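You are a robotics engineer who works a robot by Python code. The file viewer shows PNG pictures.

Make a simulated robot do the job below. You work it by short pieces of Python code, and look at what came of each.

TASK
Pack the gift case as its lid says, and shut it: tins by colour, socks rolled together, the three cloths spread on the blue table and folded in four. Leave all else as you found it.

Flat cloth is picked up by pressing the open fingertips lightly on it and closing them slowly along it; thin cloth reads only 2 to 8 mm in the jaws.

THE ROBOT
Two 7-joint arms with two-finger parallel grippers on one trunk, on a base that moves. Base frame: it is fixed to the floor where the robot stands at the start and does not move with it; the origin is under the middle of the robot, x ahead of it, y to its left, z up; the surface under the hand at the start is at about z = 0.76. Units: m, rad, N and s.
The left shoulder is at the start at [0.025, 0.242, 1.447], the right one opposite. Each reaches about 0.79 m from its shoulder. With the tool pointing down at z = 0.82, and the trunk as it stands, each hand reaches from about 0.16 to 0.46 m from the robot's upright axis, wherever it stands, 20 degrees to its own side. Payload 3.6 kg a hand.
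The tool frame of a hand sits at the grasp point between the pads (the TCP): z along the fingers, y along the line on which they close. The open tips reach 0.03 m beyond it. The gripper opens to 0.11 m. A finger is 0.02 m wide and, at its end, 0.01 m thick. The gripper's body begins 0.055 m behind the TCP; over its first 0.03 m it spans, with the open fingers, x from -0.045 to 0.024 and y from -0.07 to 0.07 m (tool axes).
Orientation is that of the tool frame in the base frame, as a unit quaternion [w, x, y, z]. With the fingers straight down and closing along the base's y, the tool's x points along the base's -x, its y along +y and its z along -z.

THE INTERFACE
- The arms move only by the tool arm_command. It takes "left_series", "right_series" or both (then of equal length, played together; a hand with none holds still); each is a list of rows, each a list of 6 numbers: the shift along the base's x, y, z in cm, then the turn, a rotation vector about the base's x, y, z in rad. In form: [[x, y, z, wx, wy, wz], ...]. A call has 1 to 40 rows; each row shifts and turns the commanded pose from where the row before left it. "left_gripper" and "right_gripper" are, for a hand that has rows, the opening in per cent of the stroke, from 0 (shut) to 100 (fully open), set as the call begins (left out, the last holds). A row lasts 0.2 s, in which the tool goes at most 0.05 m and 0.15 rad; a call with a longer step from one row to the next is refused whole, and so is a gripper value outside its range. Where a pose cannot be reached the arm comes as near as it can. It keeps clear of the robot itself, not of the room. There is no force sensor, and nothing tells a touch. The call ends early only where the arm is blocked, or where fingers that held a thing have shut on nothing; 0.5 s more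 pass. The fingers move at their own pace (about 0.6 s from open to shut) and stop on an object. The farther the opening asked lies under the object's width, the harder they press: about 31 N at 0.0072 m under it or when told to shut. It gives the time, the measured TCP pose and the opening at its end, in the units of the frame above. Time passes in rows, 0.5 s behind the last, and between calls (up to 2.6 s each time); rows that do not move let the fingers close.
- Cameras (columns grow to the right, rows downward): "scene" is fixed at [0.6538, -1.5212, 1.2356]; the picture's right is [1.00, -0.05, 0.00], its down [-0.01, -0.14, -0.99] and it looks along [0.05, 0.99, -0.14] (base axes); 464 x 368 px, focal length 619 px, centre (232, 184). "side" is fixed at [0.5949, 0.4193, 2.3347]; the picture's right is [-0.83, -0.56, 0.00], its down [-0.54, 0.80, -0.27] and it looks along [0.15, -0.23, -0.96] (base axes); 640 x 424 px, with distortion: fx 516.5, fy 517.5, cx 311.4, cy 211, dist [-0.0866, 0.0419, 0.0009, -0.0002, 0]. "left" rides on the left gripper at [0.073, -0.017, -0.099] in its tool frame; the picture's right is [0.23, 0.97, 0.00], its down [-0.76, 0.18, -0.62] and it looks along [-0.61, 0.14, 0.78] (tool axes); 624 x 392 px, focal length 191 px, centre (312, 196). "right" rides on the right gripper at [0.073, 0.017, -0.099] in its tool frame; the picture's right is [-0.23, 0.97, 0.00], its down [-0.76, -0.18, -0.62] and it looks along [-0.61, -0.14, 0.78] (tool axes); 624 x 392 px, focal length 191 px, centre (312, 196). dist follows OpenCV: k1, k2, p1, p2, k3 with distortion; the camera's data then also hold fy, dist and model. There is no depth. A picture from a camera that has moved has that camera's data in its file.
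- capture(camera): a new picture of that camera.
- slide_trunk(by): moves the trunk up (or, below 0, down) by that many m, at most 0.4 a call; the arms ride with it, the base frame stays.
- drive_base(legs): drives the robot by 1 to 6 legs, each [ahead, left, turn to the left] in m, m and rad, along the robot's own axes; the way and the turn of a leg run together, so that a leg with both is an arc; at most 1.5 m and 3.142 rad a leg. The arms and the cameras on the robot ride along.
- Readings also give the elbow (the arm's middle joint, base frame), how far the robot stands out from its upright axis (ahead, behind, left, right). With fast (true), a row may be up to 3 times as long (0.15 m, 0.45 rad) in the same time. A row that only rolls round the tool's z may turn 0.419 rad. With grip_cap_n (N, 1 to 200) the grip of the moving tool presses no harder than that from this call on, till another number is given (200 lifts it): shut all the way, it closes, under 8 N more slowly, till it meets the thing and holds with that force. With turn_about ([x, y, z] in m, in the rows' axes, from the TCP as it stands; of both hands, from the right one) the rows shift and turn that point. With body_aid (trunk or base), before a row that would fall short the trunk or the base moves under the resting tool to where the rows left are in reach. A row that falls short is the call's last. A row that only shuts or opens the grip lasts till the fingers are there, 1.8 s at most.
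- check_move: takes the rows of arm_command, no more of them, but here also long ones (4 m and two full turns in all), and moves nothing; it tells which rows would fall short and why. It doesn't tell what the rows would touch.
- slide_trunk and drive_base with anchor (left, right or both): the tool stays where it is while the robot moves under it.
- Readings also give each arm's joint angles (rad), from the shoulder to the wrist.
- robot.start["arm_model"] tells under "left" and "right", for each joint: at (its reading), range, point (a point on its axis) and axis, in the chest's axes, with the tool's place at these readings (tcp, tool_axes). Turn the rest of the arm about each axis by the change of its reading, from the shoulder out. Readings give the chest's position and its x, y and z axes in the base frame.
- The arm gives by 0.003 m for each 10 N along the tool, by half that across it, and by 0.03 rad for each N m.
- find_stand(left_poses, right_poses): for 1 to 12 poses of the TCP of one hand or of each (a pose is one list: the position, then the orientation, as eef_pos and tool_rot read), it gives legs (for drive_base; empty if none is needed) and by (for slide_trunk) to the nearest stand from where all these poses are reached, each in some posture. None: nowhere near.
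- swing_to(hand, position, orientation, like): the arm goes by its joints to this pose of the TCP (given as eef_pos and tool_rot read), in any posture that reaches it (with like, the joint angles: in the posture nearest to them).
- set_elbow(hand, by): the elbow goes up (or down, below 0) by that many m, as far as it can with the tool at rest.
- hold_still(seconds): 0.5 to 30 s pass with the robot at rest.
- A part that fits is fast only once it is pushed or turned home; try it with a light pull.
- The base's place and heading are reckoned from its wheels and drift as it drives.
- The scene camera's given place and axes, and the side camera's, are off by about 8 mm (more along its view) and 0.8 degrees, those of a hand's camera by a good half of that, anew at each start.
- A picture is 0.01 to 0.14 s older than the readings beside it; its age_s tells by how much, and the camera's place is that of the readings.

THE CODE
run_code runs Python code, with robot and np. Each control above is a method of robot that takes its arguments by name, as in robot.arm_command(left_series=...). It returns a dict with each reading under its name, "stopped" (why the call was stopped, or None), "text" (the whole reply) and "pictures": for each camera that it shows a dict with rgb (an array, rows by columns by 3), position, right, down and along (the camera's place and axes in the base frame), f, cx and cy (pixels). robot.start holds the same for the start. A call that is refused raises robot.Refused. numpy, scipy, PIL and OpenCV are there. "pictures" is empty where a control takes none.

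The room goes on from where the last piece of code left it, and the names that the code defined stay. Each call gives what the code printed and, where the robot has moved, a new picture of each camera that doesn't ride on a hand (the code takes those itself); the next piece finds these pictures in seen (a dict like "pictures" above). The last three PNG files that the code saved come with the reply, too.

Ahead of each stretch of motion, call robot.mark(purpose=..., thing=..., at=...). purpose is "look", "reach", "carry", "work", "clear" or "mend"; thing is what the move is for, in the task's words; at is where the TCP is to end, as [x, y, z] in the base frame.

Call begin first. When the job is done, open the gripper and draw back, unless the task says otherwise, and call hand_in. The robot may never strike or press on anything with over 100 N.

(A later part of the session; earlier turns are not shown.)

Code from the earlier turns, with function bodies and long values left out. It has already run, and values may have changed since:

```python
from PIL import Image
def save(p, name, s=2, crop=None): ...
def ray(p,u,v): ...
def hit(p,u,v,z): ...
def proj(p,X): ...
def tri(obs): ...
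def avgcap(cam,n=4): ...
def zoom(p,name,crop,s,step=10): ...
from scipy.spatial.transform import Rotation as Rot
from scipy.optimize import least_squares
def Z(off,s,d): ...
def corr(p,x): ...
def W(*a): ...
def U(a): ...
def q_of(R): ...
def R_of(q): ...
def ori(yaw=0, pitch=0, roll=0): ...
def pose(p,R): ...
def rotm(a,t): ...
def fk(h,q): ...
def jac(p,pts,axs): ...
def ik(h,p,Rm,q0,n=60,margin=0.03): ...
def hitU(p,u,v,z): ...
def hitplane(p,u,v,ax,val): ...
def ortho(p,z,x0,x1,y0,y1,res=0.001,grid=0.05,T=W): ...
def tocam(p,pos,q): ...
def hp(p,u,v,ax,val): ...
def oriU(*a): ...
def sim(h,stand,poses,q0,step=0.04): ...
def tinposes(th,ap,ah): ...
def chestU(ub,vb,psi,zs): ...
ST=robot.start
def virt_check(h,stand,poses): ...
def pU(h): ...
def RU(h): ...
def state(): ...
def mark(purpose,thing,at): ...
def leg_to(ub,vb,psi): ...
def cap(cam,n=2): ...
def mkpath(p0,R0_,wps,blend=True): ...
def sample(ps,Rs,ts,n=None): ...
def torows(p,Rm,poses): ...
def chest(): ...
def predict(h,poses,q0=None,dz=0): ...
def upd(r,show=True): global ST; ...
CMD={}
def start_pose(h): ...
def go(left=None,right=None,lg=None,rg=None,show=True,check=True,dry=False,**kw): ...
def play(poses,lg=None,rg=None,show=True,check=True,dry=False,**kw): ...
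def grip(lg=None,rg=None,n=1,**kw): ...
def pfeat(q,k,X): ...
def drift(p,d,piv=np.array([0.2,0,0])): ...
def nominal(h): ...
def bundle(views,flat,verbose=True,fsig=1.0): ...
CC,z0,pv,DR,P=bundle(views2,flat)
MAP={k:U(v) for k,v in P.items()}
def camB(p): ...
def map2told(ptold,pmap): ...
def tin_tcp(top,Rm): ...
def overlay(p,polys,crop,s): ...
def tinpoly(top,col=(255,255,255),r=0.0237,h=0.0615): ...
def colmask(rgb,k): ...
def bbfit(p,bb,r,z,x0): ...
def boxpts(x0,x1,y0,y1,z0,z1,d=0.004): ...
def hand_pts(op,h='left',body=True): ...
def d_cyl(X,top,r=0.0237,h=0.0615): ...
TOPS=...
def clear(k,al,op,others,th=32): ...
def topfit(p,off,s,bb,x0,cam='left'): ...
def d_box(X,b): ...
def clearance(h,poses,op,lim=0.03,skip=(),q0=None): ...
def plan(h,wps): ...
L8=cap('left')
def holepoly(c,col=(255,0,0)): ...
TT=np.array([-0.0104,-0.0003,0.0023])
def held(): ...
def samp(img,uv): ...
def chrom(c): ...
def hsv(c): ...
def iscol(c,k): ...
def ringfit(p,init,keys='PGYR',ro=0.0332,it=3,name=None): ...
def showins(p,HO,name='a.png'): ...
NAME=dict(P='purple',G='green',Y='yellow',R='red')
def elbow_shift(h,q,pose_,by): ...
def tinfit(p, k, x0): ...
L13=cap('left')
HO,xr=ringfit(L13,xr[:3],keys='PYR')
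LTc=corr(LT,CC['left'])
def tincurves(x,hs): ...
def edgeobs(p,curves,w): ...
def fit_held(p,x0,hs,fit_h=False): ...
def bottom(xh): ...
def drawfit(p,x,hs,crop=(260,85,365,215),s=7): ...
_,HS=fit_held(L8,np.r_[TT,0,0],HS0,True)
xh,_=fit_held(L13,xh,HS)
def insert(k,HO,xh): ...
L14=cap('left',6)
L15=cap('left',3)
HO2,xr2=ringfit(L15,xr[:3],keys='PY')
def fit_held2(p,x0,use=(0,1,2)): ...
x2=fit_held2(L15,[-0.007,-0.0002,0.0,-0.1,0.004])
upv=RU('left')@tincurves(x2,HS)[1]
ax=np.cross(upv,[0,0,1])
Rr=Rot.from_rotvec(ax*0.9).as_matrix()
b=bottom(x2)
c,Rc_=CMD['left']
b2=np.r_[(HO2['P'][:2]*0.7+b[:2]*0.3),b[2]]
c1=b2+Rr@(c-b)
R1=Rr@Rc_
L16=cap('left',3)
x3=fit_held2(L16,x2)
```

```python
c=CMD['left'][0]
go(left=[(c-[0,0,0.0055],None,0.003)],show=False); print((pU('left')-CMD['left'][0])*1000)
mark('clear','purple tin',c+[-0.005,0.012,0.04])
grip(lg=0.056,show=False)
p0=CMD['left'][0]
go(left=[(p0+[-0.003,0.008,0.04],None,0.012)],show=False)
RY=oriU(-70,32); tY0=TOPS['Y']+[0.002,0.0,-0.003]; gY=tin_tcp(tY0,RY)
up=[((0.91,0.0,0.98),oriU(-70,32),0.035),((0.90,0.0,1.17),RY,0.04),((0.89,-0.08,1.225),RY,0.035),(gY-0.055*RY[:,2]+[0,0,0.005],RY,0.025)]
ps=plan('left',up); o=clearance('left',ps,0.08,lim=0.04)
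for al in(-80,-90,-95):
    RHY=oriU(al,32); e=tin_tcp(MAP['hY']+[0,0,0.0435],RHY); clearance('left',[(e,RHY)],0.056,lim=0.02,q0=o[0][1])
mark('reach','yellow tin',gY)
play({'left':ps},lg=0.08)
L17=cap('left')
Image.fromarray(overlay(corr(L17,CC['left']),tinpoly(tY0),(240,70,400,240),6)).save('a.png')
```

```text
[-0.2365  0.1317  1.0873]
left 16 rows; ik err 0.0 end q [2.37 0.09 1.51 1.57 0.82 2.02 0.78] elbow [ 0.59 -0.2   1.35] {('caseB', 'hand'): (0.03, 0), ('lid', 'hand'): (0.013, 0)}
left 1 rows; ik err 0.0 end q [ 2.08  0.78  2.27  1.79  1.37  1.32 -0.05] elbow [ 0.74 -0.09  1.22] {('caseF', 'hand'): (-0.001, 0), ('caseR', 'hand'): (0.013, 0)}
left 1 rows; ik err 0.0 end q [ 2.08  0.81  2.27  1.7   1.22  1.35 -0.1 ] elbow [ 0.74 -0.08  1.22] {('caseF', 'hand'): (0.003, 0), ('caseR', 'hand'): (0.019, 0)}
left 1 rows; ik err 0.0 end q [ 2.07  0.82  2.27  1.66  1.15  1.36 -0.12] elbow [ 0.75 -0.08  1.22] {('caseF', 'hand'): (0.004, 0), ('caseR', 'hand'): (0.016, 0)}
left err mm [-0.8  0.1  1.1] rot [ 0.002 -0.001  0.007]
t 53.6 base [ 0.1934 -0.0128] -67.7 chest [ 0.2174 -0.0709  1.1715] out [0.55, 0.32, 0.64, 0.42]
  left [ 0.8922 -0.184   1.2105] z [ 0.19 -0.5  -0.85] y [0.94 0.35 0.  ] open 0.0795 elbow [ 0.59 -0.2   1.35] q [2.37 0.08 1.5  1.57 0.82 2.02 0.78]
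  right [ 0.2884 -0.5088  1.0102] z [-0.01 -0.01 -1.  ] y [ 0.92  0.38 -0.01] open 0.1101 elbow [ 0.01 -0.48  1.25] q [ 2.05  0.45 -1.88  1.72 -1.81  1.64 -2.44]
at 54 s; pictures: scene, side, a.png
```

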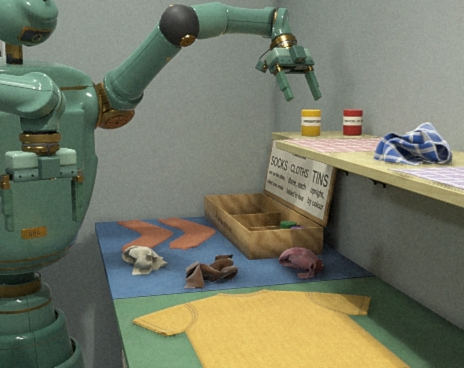

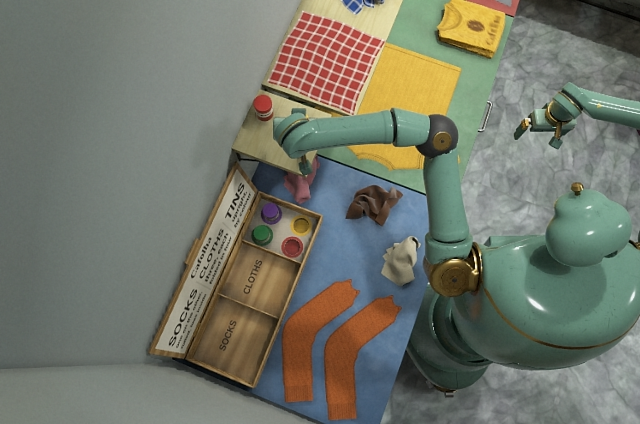

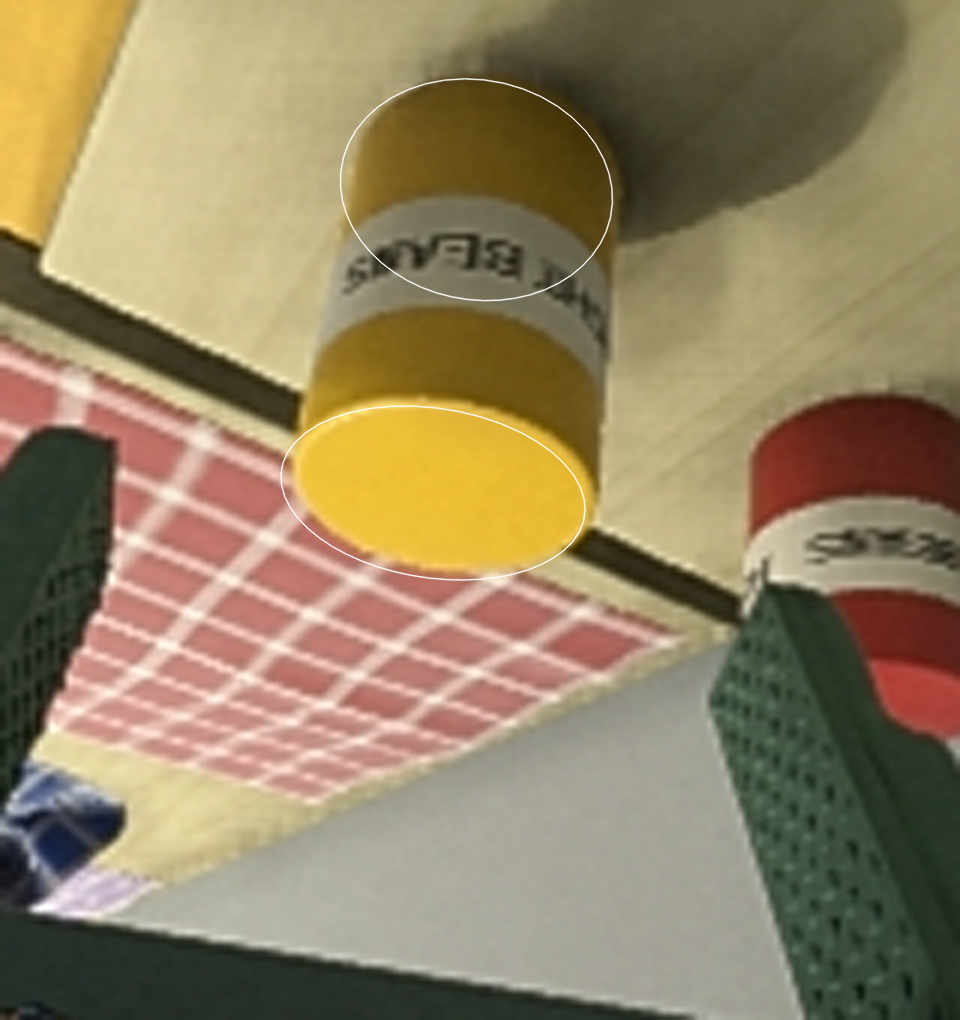

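```python
tY=topfit(L17,(240,70),6,(291,598,397,574),MAP['tY'])
def pick_and_bring(k,top,Rk,RHk,via):
    g=tin_tcp(top,Rk); mark('reach',NAME[k]+' tin',g)
    go(left=[(g,Rk,0.008)],show=False)
    grip(lg=0,grip_cap_n=24,show=False); print(ST['left_opening']); assert ST['left_opening']>0.04
    pre=tin_tcp(MAP['h'+k]+[-0.002,0.0025,0.0615+0.014],RHk)
    dn=[(g+[0,0.004,0.018],Rk,0.01)]+via+[(pre+[0.008,0.012,0.07],RHk,0.03),(pre,RHk,0.012)]
    ps=plan('left',dn); o=clearance('left',ps,0.047,lim=0.04,skip=('table',))
    return ps,pre
RHY=oriU(-95,32)
ps,pre=pick_and_bring('Y',tY,RY,RHY,[((0.87,-0.11,1.19),oriU(-78,32),0.025),((0.86,0.0,1.16),oriU(-88,32),0.03),((0.855,0.0,1.05),RHY,0.035)])
```

```text
top [ 0.9068 -0.2181  1.1591] [ 0.01 -0.01 -0.02  0.02] in tool [-0.0042  0.0017  0.0632]
0.0456
left 24 rows; ik err 0.0002 end q [ 2.3   0.83  2.17  1.73  1.05  1.26 -0.06] elbow [ 0.74 -0.06  1.26] {('shelf', 'hand'): (0.034, 0), ('caseF', 'hand'): (0.011, 23), ('caseR', 'hand'): (0.019, 23)}
at 57 s; pictures: scene, side
```

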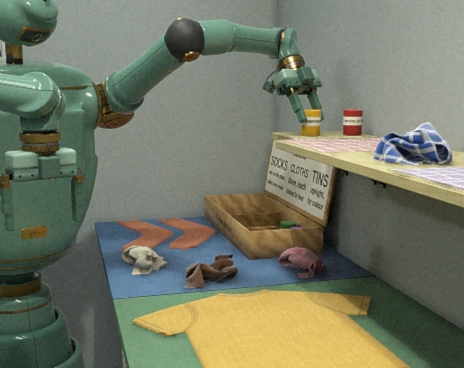

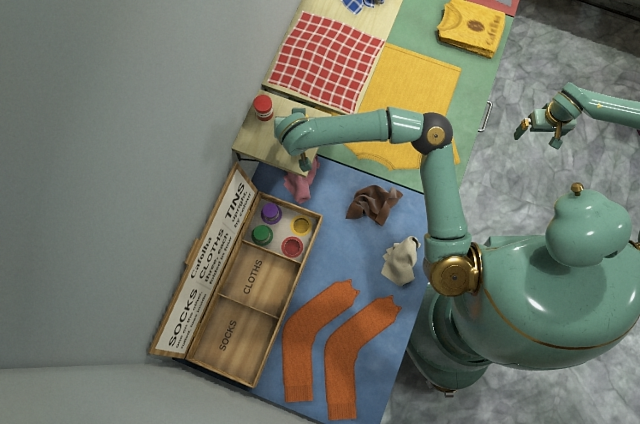

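```python
mark('carry','yellow tin',pre)
play({'left':ps})
L18=cap('left',3)
HO,xr=ringfit(L18,np.array([-0.002,0.0025,0]),keys='YRPG'); xh,_=fit_held(L18,np.r_[TT+[0.001,0,0],0,0],HS); print(HO['Y'],bottom(xh),RU('left')@tincurves(xh,HS)[1])
showins(L18,HO); Image.fromarray(drawfit(L18,xh,HS)).save('b.png')
```

```text
left err mm [0.3 0.8 0.8] rot [0.002 0.004 0.011]
t 62.3 base [ 0.1934 -0.0128] -67.7 chest [ 0.2174 -0.0708  1.1723] out [0.55, 0.32, 0.7, 0.42]
  left [ 0.8436 -0.0394  0.8592] z [-0.04 -0.53 -0.85] y [ 1.   -0.08 -0.  ] open 0.0456 elbow [ 0.74 -0.1   1.24] q [ 2.13  0.75  2.15  1.73  1.12  1.46 -0.15]
  right [ 0.2886 -0.5087  1.0102] z [-0.01 -0.01 -1.  ] y [ 0.92  0.38 -0.01] open 0.1101 elbow [ 0.01 -0.48  1.25] q [ 2.05  0.45 -1.88  1.71 -1.81  1.64 -2.44]
rings [-0.0022  0.0022  0.0003  0.0009  0.0062  0.0073  0.0331] n {'Y': 29, 'R': 20, 'P': 23, 'G': 20} rms 0.28 sd [0.0001 0.0001 0.0002]
fit [-0.0094 -0.0004  0.0041 -0.005  -0.0022] rms 0.19
[ 0.8426 -0.0503  0.7852] [ 0.8422 -0.0496  0.7992] [0.0027 0.003  1.    ]
at 62 s; pictures: scene, side, a.png, b.png
```

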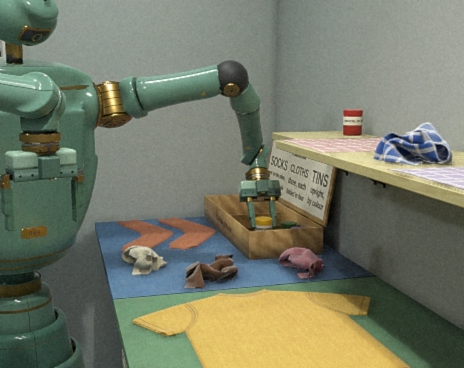

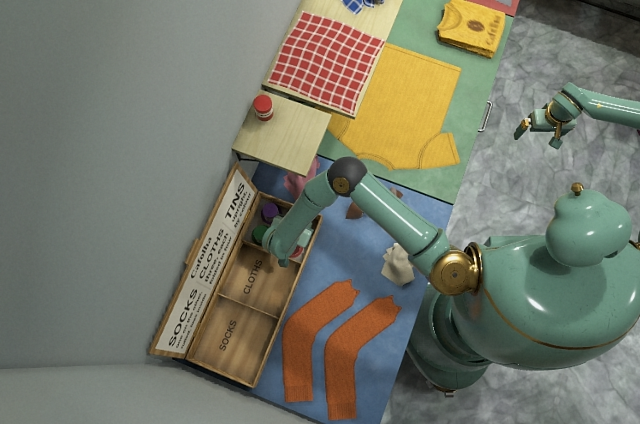

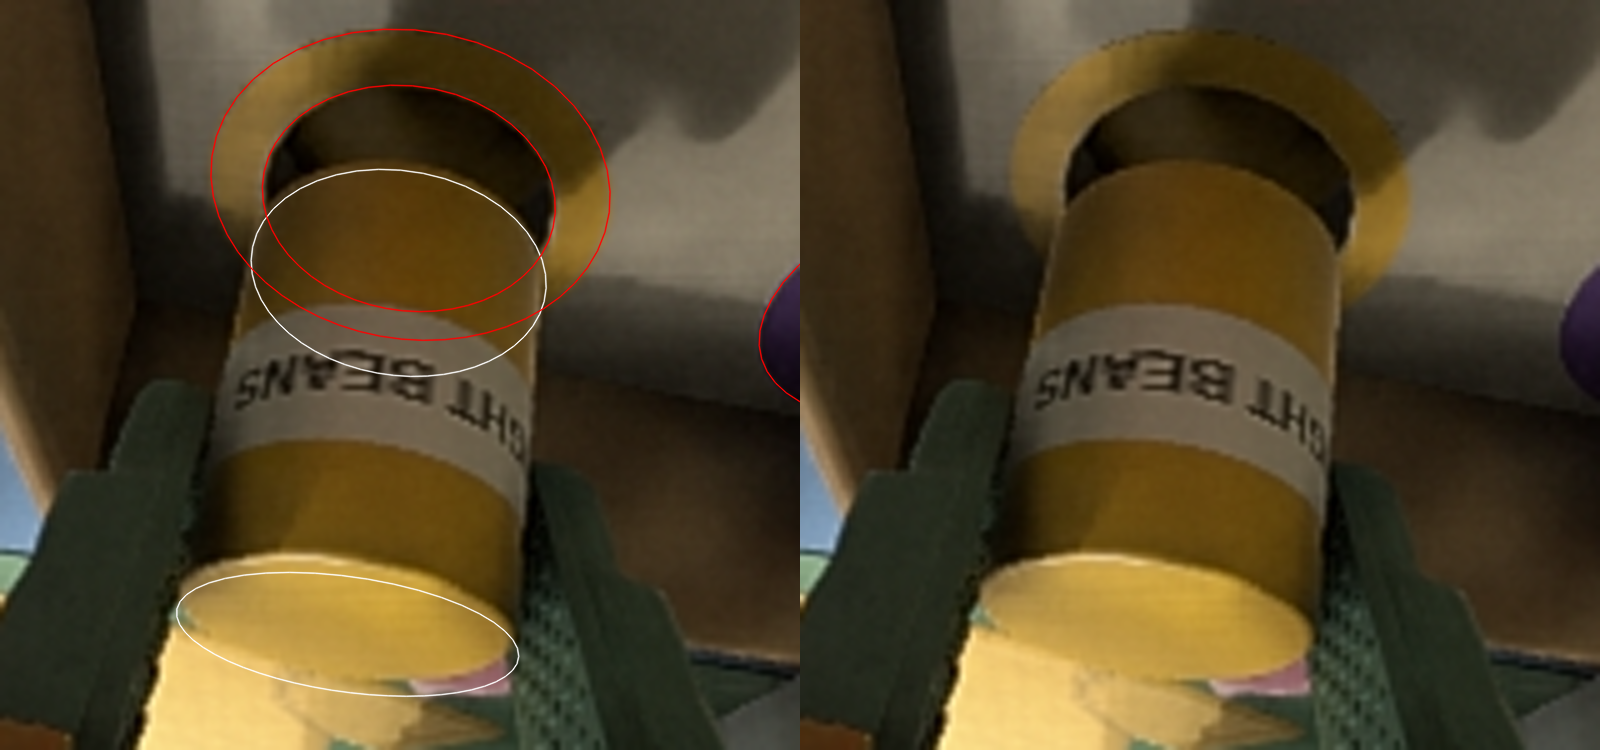

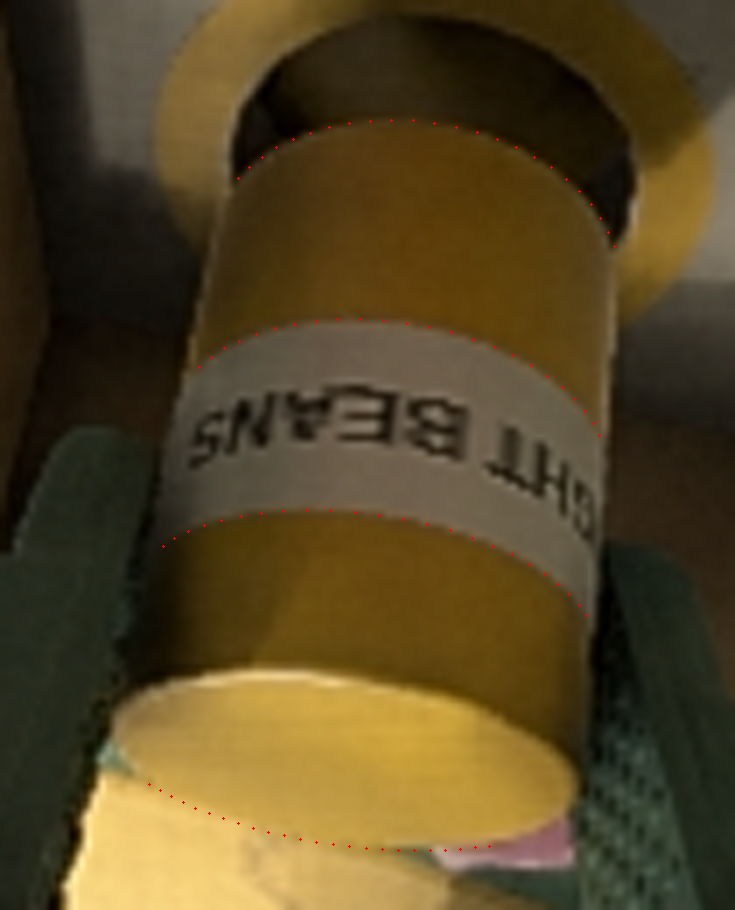

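```python
def insert(k,HO,xh,bias=(0,0.0005,0)):
    b=bottom(xh); d=HO[k]-b+bias; c=CMD['left'][0]; e0=pU('left')-c
    mark('carry',NAME[k]+' tin',c+d-[0,0,0.0175])
    go(left=[(c+d+[0,0,0.004],None,0.005),(c+d-[0,0,0.006],None,0.003)],show=False)
    e=pU('left')-CMD['left'][0]; print('err at entry',e*1000,'before',e0*1000)
    p=cap('left'); x2=fit_held2(p,xh); print(bottom(x2))
    if e[2]-e0[2]>0.0012 or np.linalg.norm(x2[:3]-xh[:3])>0.002 or abs(x2[3]-xh[3])>0.04: return False
    go(left=[(c+d-[0,0,0.0172],None,0.006)],show=False); print('err seated',(pU('left')-CMD['left'][0])*1000)
    return True
print(insert('Y',HO,xh))
L19=cap('left'); showins(L19,HO)
```

```text
err at entry [-0.1377 -1.2921  4.2973] before [0.289  0.8313 0.8351]
fit [-0.0103 -0.0003  0.0052  0.0333  0.0002] rms 0.12
[ 0.8427 -0.0515  0.7823]
False
at 64 s; pictures: scene, side, a.png
```

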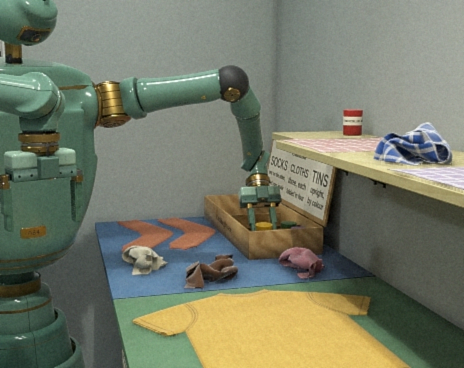

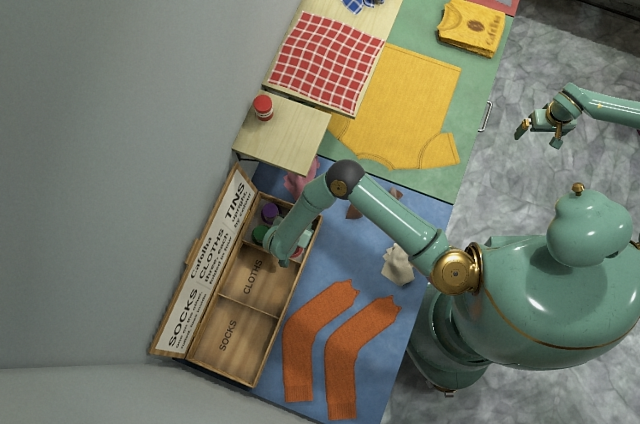

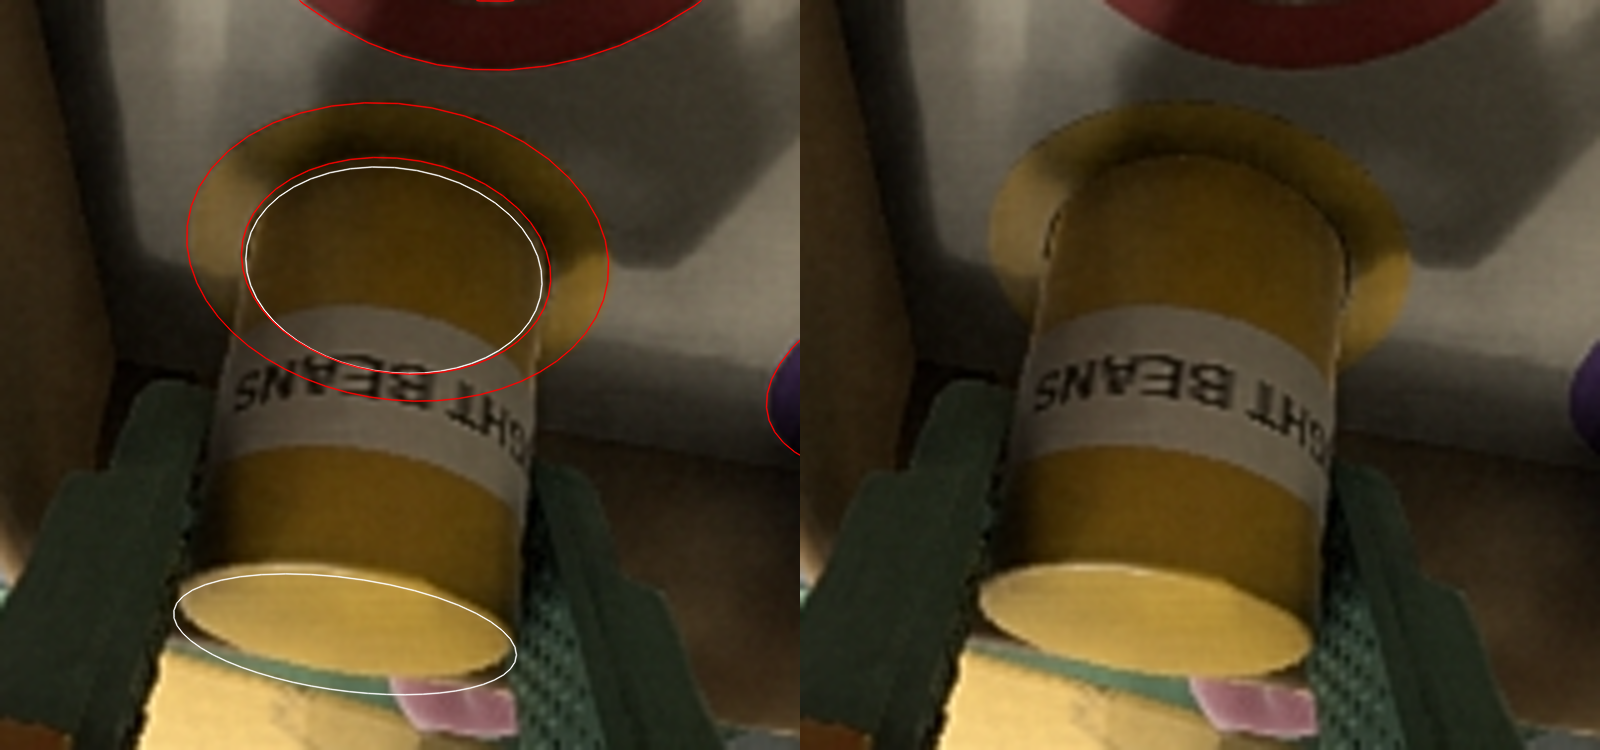

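```python
c=CMD['left'][0]
mark('mend','yellow tin',c+[0,-0.002,0.007])
go(left=[(c+[0,-0.0005,0.005],None,0.005),(c+[0,-0.002,0.007],None,0.004)])
L20=cap('left',4)
HO,xr=ringfit(L20,xr[:3],keys='YRPG'); x2,_=fit_held(L20,xh+[0,0,0,0.03,0],HS); print(HO['Y'],bottom(x2),RU('left')@tincurves(x2,HS)[1])
def br(p,g=1.8): return {'rgb':(np.clip(p['rgb']/255*g,0,1)**0.85*255).astype(np.uint8)}
Image.fromarray(np.vstack([zoom(br(Lx),None,(270,85,370,140),12) for Lx in(L19,L20)])).save('a.png')
```

```text
left err mm [0.1 1.4 1. ] rot [-0.001  0.     0.006]
t 64.7 base [ 0.1935 -0.0127] -67.7 chest [ 0.2168 -0.0708  1.1724] out [0.55, 0.32, 0.69, 0.42]
  left [ 0.8438 -0.041   0.8463] z [-0.04 -0.53 -0.85] y [ 1.   -0.08 -0.  ] open 0.0456 elbow [ 0.74 -0.09  1.23] q [ 2.09  0.77  2.2   1.71  1.14  1.44 -0.15]
  right [ 0.2886 -0.5089  1.0105] z [-0.01 -0.01 -1.  ] y [ 0.92  0.38 -0.01] open 0.1101 elbow [ 0.01 -0.48  1.25] q [ 2.05  0.45 -1.88  1.71 -1.81  1.64 -2.44]
rings [-0.0021  0.0023  0.0002  0.0019  0.0047  0.0069  0.0331] n {'Y': 24, 'R': 25, 'P': 23, 'G': 22} rms 0.245 sd [0.0001 0.0001 0.0002]
fit [-0.0102 -0.0004  0.0049  0.0432  0.0028] rms 0.17
[ 0.8426 -0.0502  0.7849] [ 0.8425 -0.0496  0.7861] [-0.0009 -0.042   0.9991]
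at 65 s; pictures: scene, side, a.png
```

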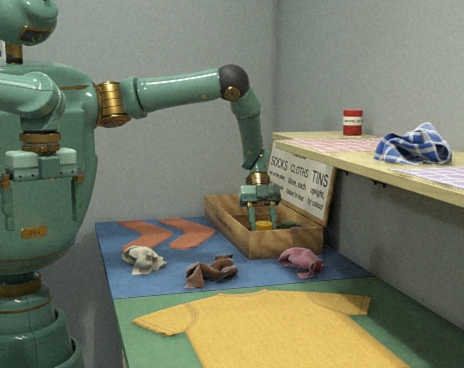

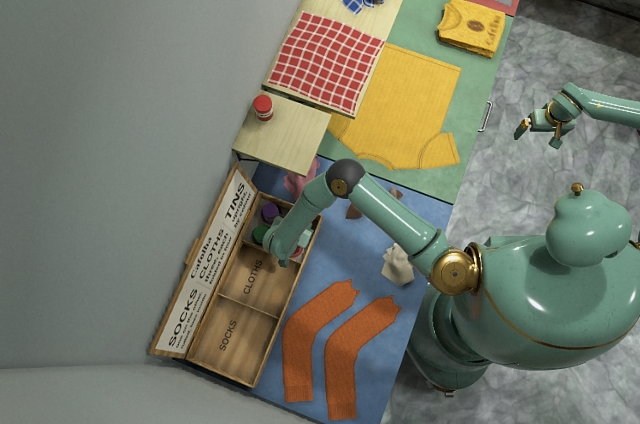

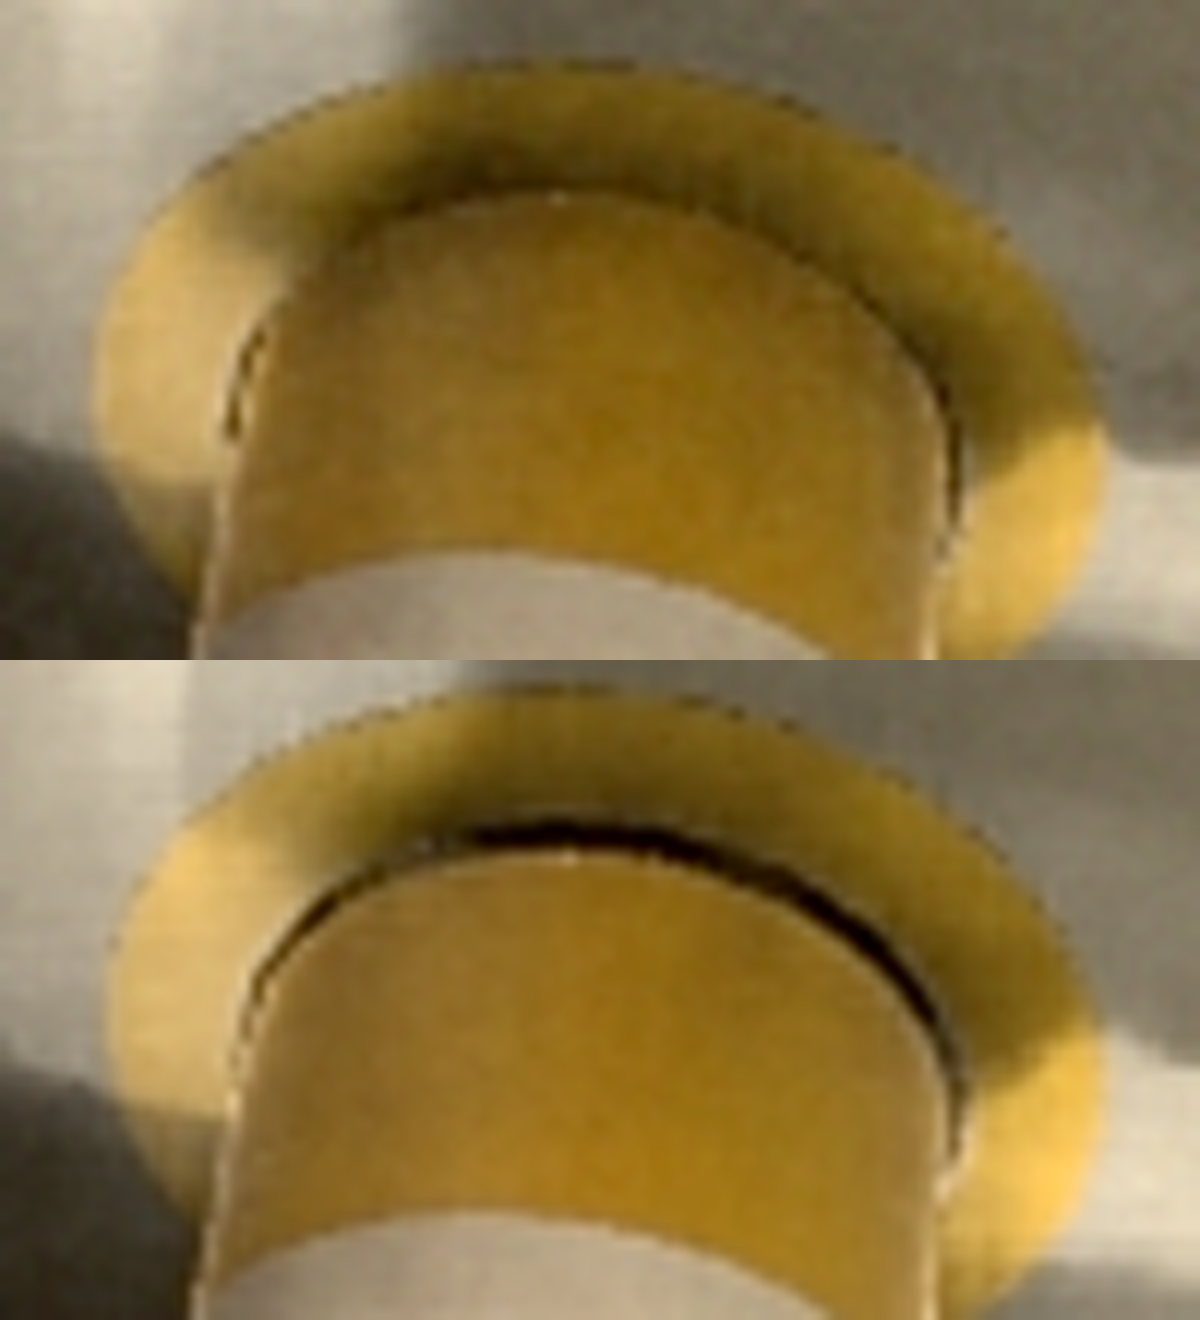

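```python
def straighten(x2,target):
    upv=RU('left')@tincurves(x2,HS)[1]; Rr=Rot.from_rotvec(np.cross(upv,[0,0,1])).as_matrix()
    b=bottom(x2); c,Rc_=CMD['left']; return np.array(target)+Rr@(c-b),Rr@Rc_
c1,R1=straighten(x2,np.r_[HO['Y'][:2]+[0.0002,-0.001],bottom(x2)[2]])
mark('carry','yellow tin',c1-[0,0,0.018])
go(left=[(c1+[0,0,0.0005],R1,0.003,2),(c1-[0,0,0.007],R1,0.0025)])
L21=cap('left',3); x3=fit_held2(L21,x2); print(bottom(x3),RU('left')@tincurves(x3,HS)[1])
zoom(br(L21),'a.png',(270,85,370,140),12);
```

```text
left err mm [ 0.7 -0.1  1.2] rot [-0.     0.005  0.005]
t 65.9 base [ 0.1934 -0.0128] -67.7 chest [ 0.2172 -0.0711  1.172 ] out [0.55, 0.32, 0.7, 0.42]
  left [ 0.8447 -0.0415  0.8391] z [-0.05 -0.56 -0.82] y [ 1.   -0.08 -0.  ] open 0.0456 elbow [ 0.75 -0.08  1.22] q [ 2.1   0.82  2.23  1.67  1.12  1.44 -0.16]
  right [ 0.2888 -0.509   1.0102] z [-0.01 -0.01 -1.  ] y [ 0.92  0.38 -0.01] open 0.1101 elbow [ 0.01 -0.48  1.25] q [ 2.05  0.45 -1.88  1.71 -1.81  1.64 -2.44]
fit [-0.0103 -0.0004  0.0053  0.0352  0.0027] rms 0.14
[ 0.843  -0.0534  0.7791] [0.0055 0.0071 1.    ]
at 66 s; pictures: scene, side, a.png
```

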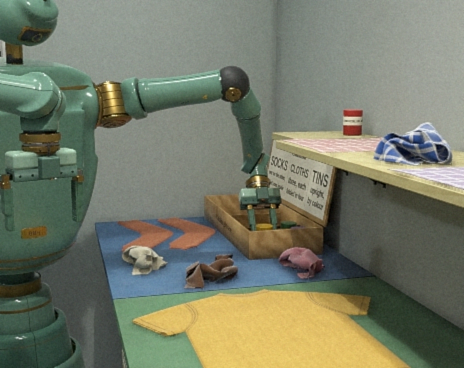

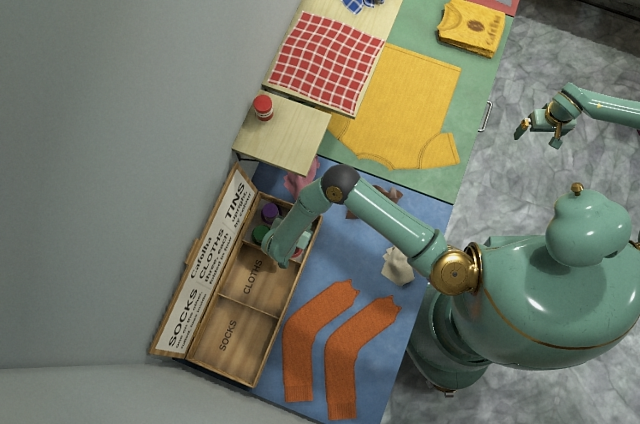

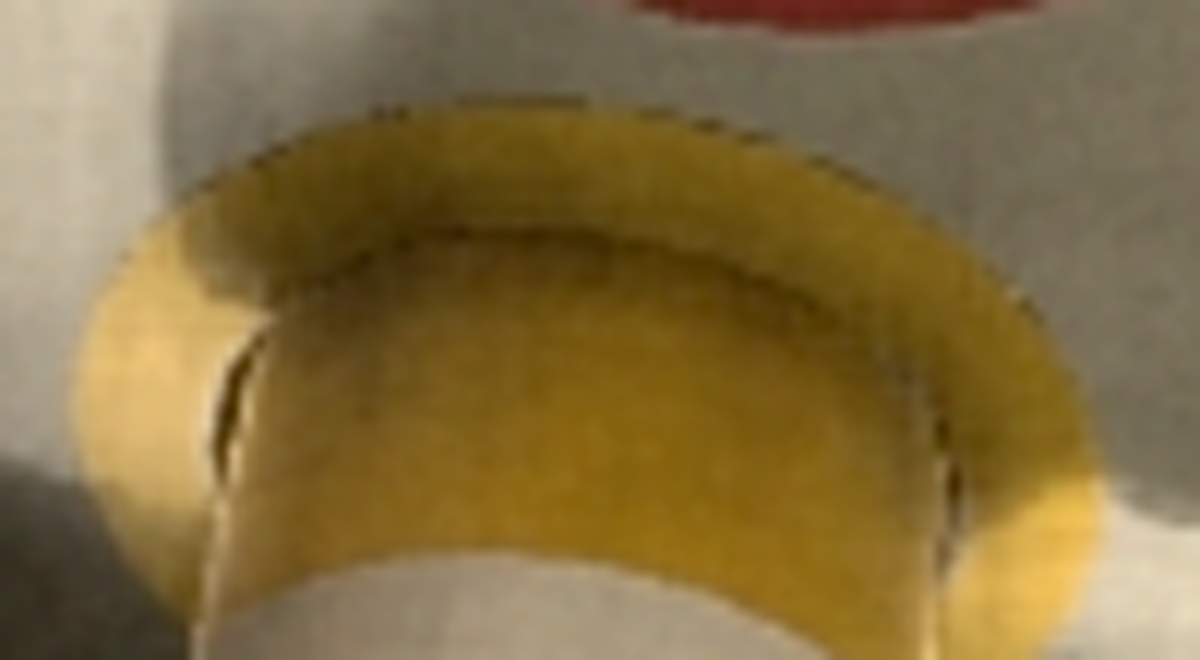

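```python
c=CMD['left'][0]
go(left=[(c+[0,0.0003,-0.012],None,0.005)],show=False); print((pU('left')-CMD['left'][0])*1000)
mark('clear','yellow tin',c+[0,0.012,0.03])
grip(lg=0.055,show=False)
p0=CMD['left'][0]
go(left=[(p0+[0.002,0.008,0.042],None,0.012)],show=False)
RR_=oriU(-45,32); tR0=TOPS['R']+[0.003,0.002,-0.002]; gR=tin_tcp(tR0,RR_)
up=[((0.86,0.0,0.98),oriU(-85,32),0.035),((0.87,0.0,1.16),oriU(-65,32),0.04),((0.90,-0.08,1.215),oriU(-52,32),0.035),(gR-0.055*RR_[:,2]+[0,0,0.005],RR_,0.025)]
ps=plan('left',up); o=clearance('left',ps+[(gR,RR_)],0.07,lim=0.04)
mark('reach','red tin',gR)
play({'left':ps},lg=0.075)
L22=cap('left')
Image.fromarray(overlay(corr(L22,CC['left']),tinpoly(tR0),(240,70,400,240),6)).save('a.png')
```

```text
[0.4284 0.007  1.0544]
left 18 rows; ik err 0.0001 end q [1.89 0.31 1.22 1.17 1.39 2.   1.46] elbow [ 0.67 -0.21  1.22] {('caseF', 'hand'): (0.033, 0), ('back', 'hand'): (0.001, 17), ('shelf', 'hand'): (0.026, 17)}
left err mm [-0.1  0.8  1.2] rot [0.002 0.003 0.003]
t 72.7 base [ 0.1934 -0.0128] -67.7 chest [ 0.217  -0.0711  1.1707] out [0.55, 0.32, 0.71, 0.42]
  left [ 0.9854 -0.2007  1.2112] z [ 0.37 -0.37 -0.85] y [ 0.7   0.71 -0.  ] open 0.0747 elbow [ 0.66 -0.21  1.26] q [2.02 0.29 1.17 1.21 1.2  2.11 1.36]
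  right [ 0.2884 -0.5088  1.0104] z [-0.01 -0.01 -1.  ] y [ 0.92  0.38 -0.01] open 0.1101 elbow [ 0.01 -0.48  1.25] q [ 2.05  0.45 -1.88  1.72 -1.81  1.65 -2.44]
at 73 s; pictures: scene, side, a.png
```

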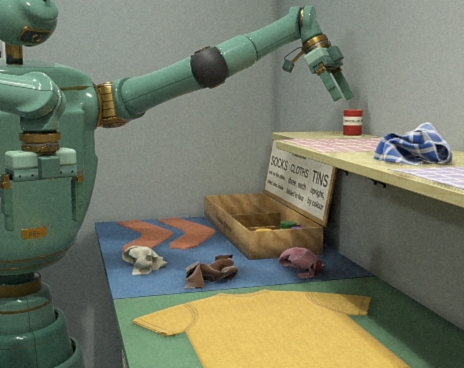

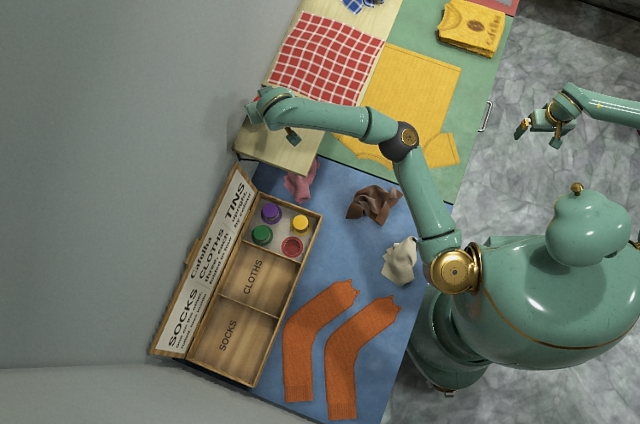

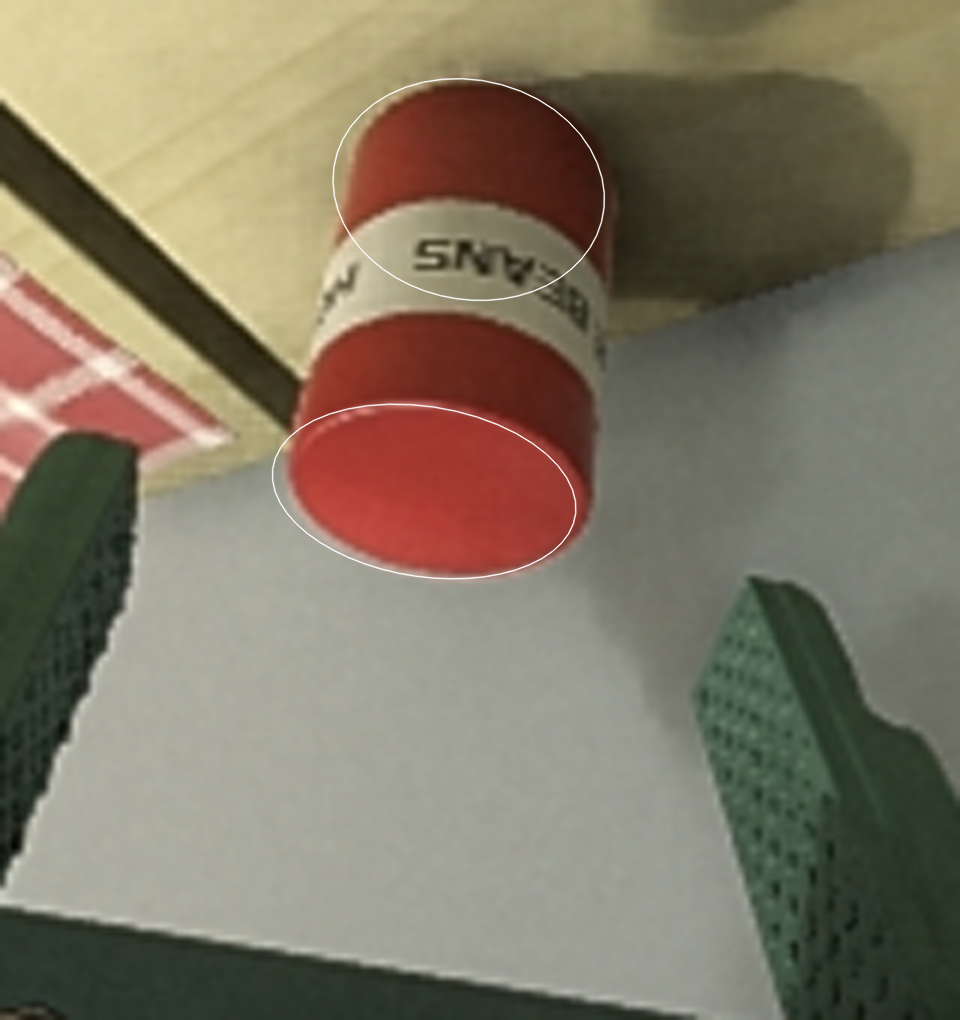

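```python
tR=topfit(L22,(240,70),6,(287,592,404,577),MAP['tR'])
RR_=oriU(-17,32); gR=tin_tcp(tR,RR_)
wp=[(gR-0.04*RR_[:,2]+[0,0,0.003],RR_,0.01),(gR,RR_,0.008)]
clearance('left',plan('left',wp),0.075,lim=0.03)
mark('reach','red tin',gR)
go(left=wp,show=False)
grip(lg=0,grip_cap_n=24,show=False); print(ST['left_opening']); assert ST['left_opening']>0.04
RHR=oriU(-95,32); pre=tin_tcp(MAP['hR']+[-0.002,0.002,0.0615+0.012],RHR)
dn=[(gR+[-0.006,0.002,0.018],RR_,0.01),((0.94,-0.15,1.19),oriU(-40,32),0.025),((0.875,0.01,1.17),oriU(-65,32),0.035),((0.86,0.04,1.05),oriU(-88,32),0.035),(pre+[0.008,0.008,0.07],RHR,0.03),(pre,RHR,0.012)]
ps=plan('left',dn); clearance('left',ps,0.047,lim=0.03,skip=('table',))
mark('carry','red tin',pre)
play({'left':ps})
L23=cap('left',4)
HO,xr=ringfit(L23,np.array([-0.002,0.0025,0]),keys='YRPG'); xh,_=fit_held(L23,np.r_[TT+[0.0005,0,0.001],0,0],HS); print(HO['R'],bottom(xh),RU('left')@tincurves(xh,HS)[1])
showins(L23,HO); Image.fromarray(drawfit(L23,xh,HS)).save('b.png')
```

```text
top [ 1.0138 -0.2267  1.1598] [ 0.1  -0.1  -0.15  0.2 ] in tool [-0.0057  0.0017  0.064 ]
left 11 rows; ik err 0.0001 end q [1.74 0.25 1.03 1.23 1.41 1.93 2.04] elbow [ 0.65 -0.23  1.18] {('back', 'hand'): (0.014, 10), ('shelf', 'hand'): (0.025, 10)}
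0.0456
left 25 rows; ik err 0.0001 end q [ 2.3   0.96  2.04  1.65  0.95  1.41 -0.18] elbow [ 0.75 -0.02  1.24] {('back', 'hand'): (0.021, 0), ('caseF', 'hand'): (0.011, 24)}
left err mm [0.2 0.7 0.7] rot [0.002 0.002 0.003]
t 81.8 base [ 0.1934 -0.0128] -67.7 chest [ 0.2174 -0.0709  1.1712] out [0.55, 0.32, 0.72, 0.42]
  left [0.8435 0.0325 0.8572] z [-0.05 -0.53 -0.85] y [ 1.   -0.08 -0.  ] open 0.0456 elbow [ 0.75 -0.02  1.24] q [ 2.32  0.97  2.04  1.65  0.94  1.39 -0.17]
  right [ 0.2887 -0.5087  1.0104] z [-0.01 -0.01 -1.  ] y [ 0.92  0.38 -0.01] open 0.1101 elbow [ 0.01 -0.48  1.25] q [ 2.05  0.45 -1.88  1.72 -1.81  1.64 -2.44]
rings [-0.0024  0.0017 -0.0003  0.002   0.0023  0.0046  0.0331] n {'Y': 0, 'R': 13, 'P': 22, 'G': 17} rms 0.125 sd [0.0002 0.0005 0.0003]
fit [-0.0074 -0.0009 -0.0023 -0.0427 -0.0015] rms 0.19
[0.842  0.0218 0.7846] [0.842  0.025  0.8016] [0.0041 0.0408 0.9992]
at 82 s; pictures: scene, side, a.png, b.png
```

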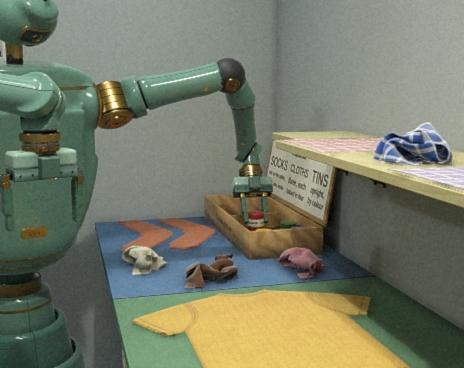

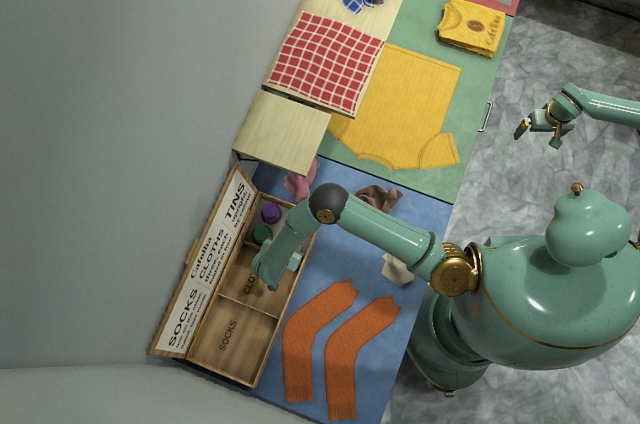

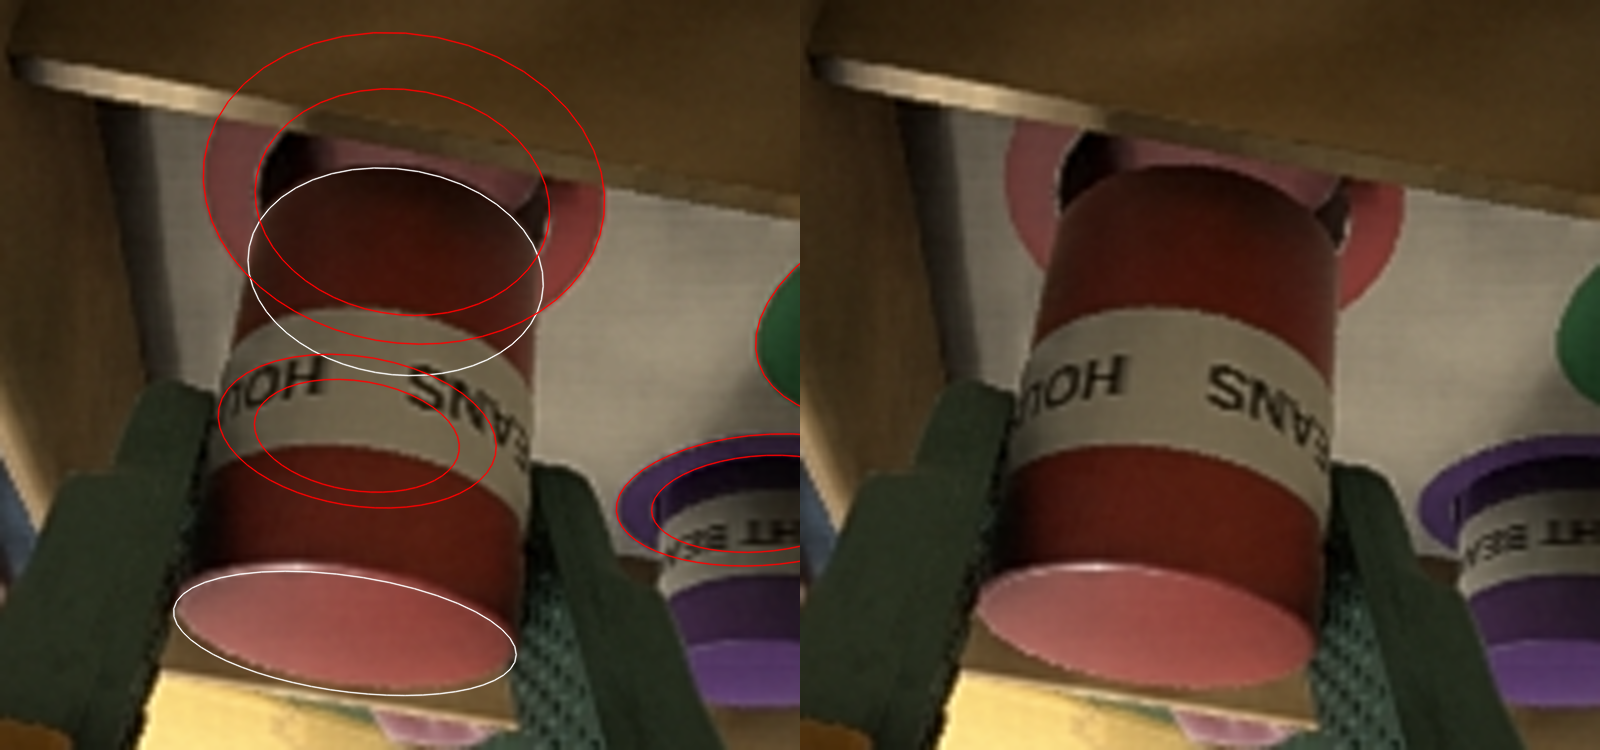

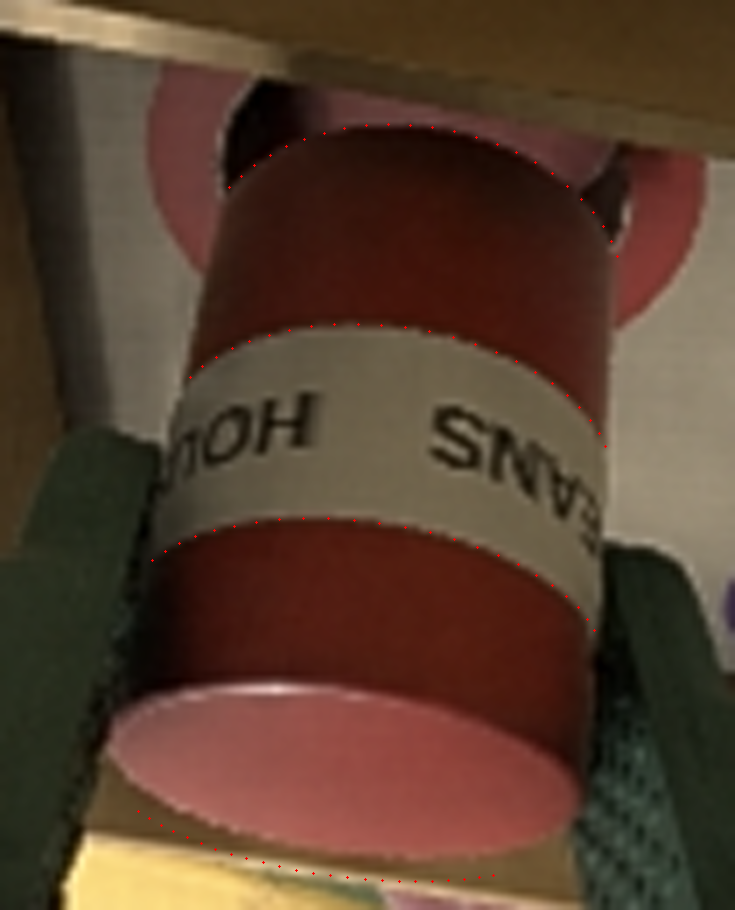

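```python
def fit_held3(p,x0,ws=(1.3,1.2,1.2)):
    x=np.array(x0,float)
    for w in ws:
        obs=edgeobs(p,tincurves(x,HS)[0],w)
        def res(y):
            cs=tincurves(y,HS)[0]
            return np.r_[np.concatenate([((proj(LTc,cs[i])-obs[i][0])*obs[i][1]).sum(1)/0.3 for i in range(4)]),y[3]/0.01,(y[4]-0.002)/0.003,(y[1]+0.0003)/0.0001]
        s=least_squares(res,x,loss='soft_l1',x_scale=0.001); x=s.x
    print('fit',x,'rms',(np.median(np.abs(s.fun))*0.3).round(2)); return x
xh=fit_held3(L23,[-0.0098,-0.0003,0.0033,-0.003,0.002],(1.6,1.4,1.4)); print(HO['R'],bottom(xh),RU('left')@tincurves(xh,HS)[1])
fit_held3(L18,[-0.0094,-0.0004,0.0041,-0.005,0]); fit_held3(L13,[-0.0083,-0.0003,0.0011,0,0.002]); fit_held3(L8,np.r_[TT,0,0.002])
Image.fromarray(drawfit(L23,xh,HS)).save('b.png')
```

```text
fit [-0.0095 -0.0004  0.0029 -0.0064  0.0017] rms 0.12
[0.842  0.0218 0.7846] [0.8422 0.0227 0.7983] [0.0038 0.0044 1.    ]
fit [-0.0097 -0.0004  0.0046 -0.0017  0.002 ] rms 0.13
fit [-0.0084 -0.0003  0.0011  0.0018  0.0033] rms 0.13
fit [-0.0103 -0.0003  0.0021 -0.0017  0.0037] rms 0.12
at 82 s; pictures: b.png
```

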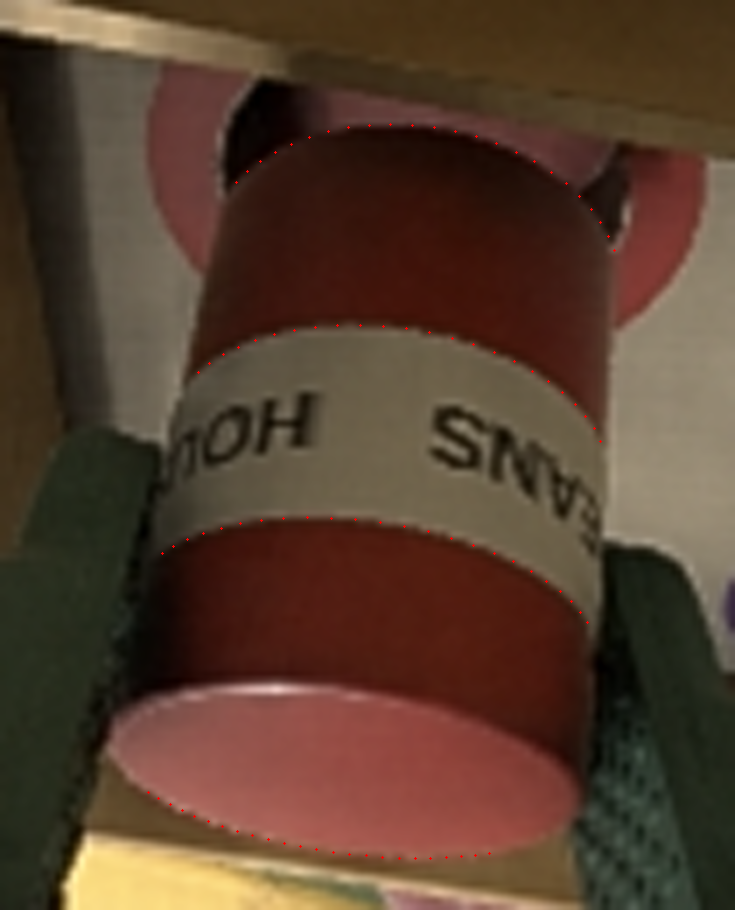

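```python
print(insert('R',HO,xh,bias=(0.0002,-0.0012,0)))
L24=cap('left'); showins(L24,HO)
```

```text
err at entry [-0.1246 -0.024   4.1935] before [0.1787 0.714  0.7019]
fit [-0.0099 -0.0004  0.0032  0.0212 -0.0005] rms 0.13
[0.842  0.0211 0.7821]
False
at 83 s; pictures: scene, side, a.png
```

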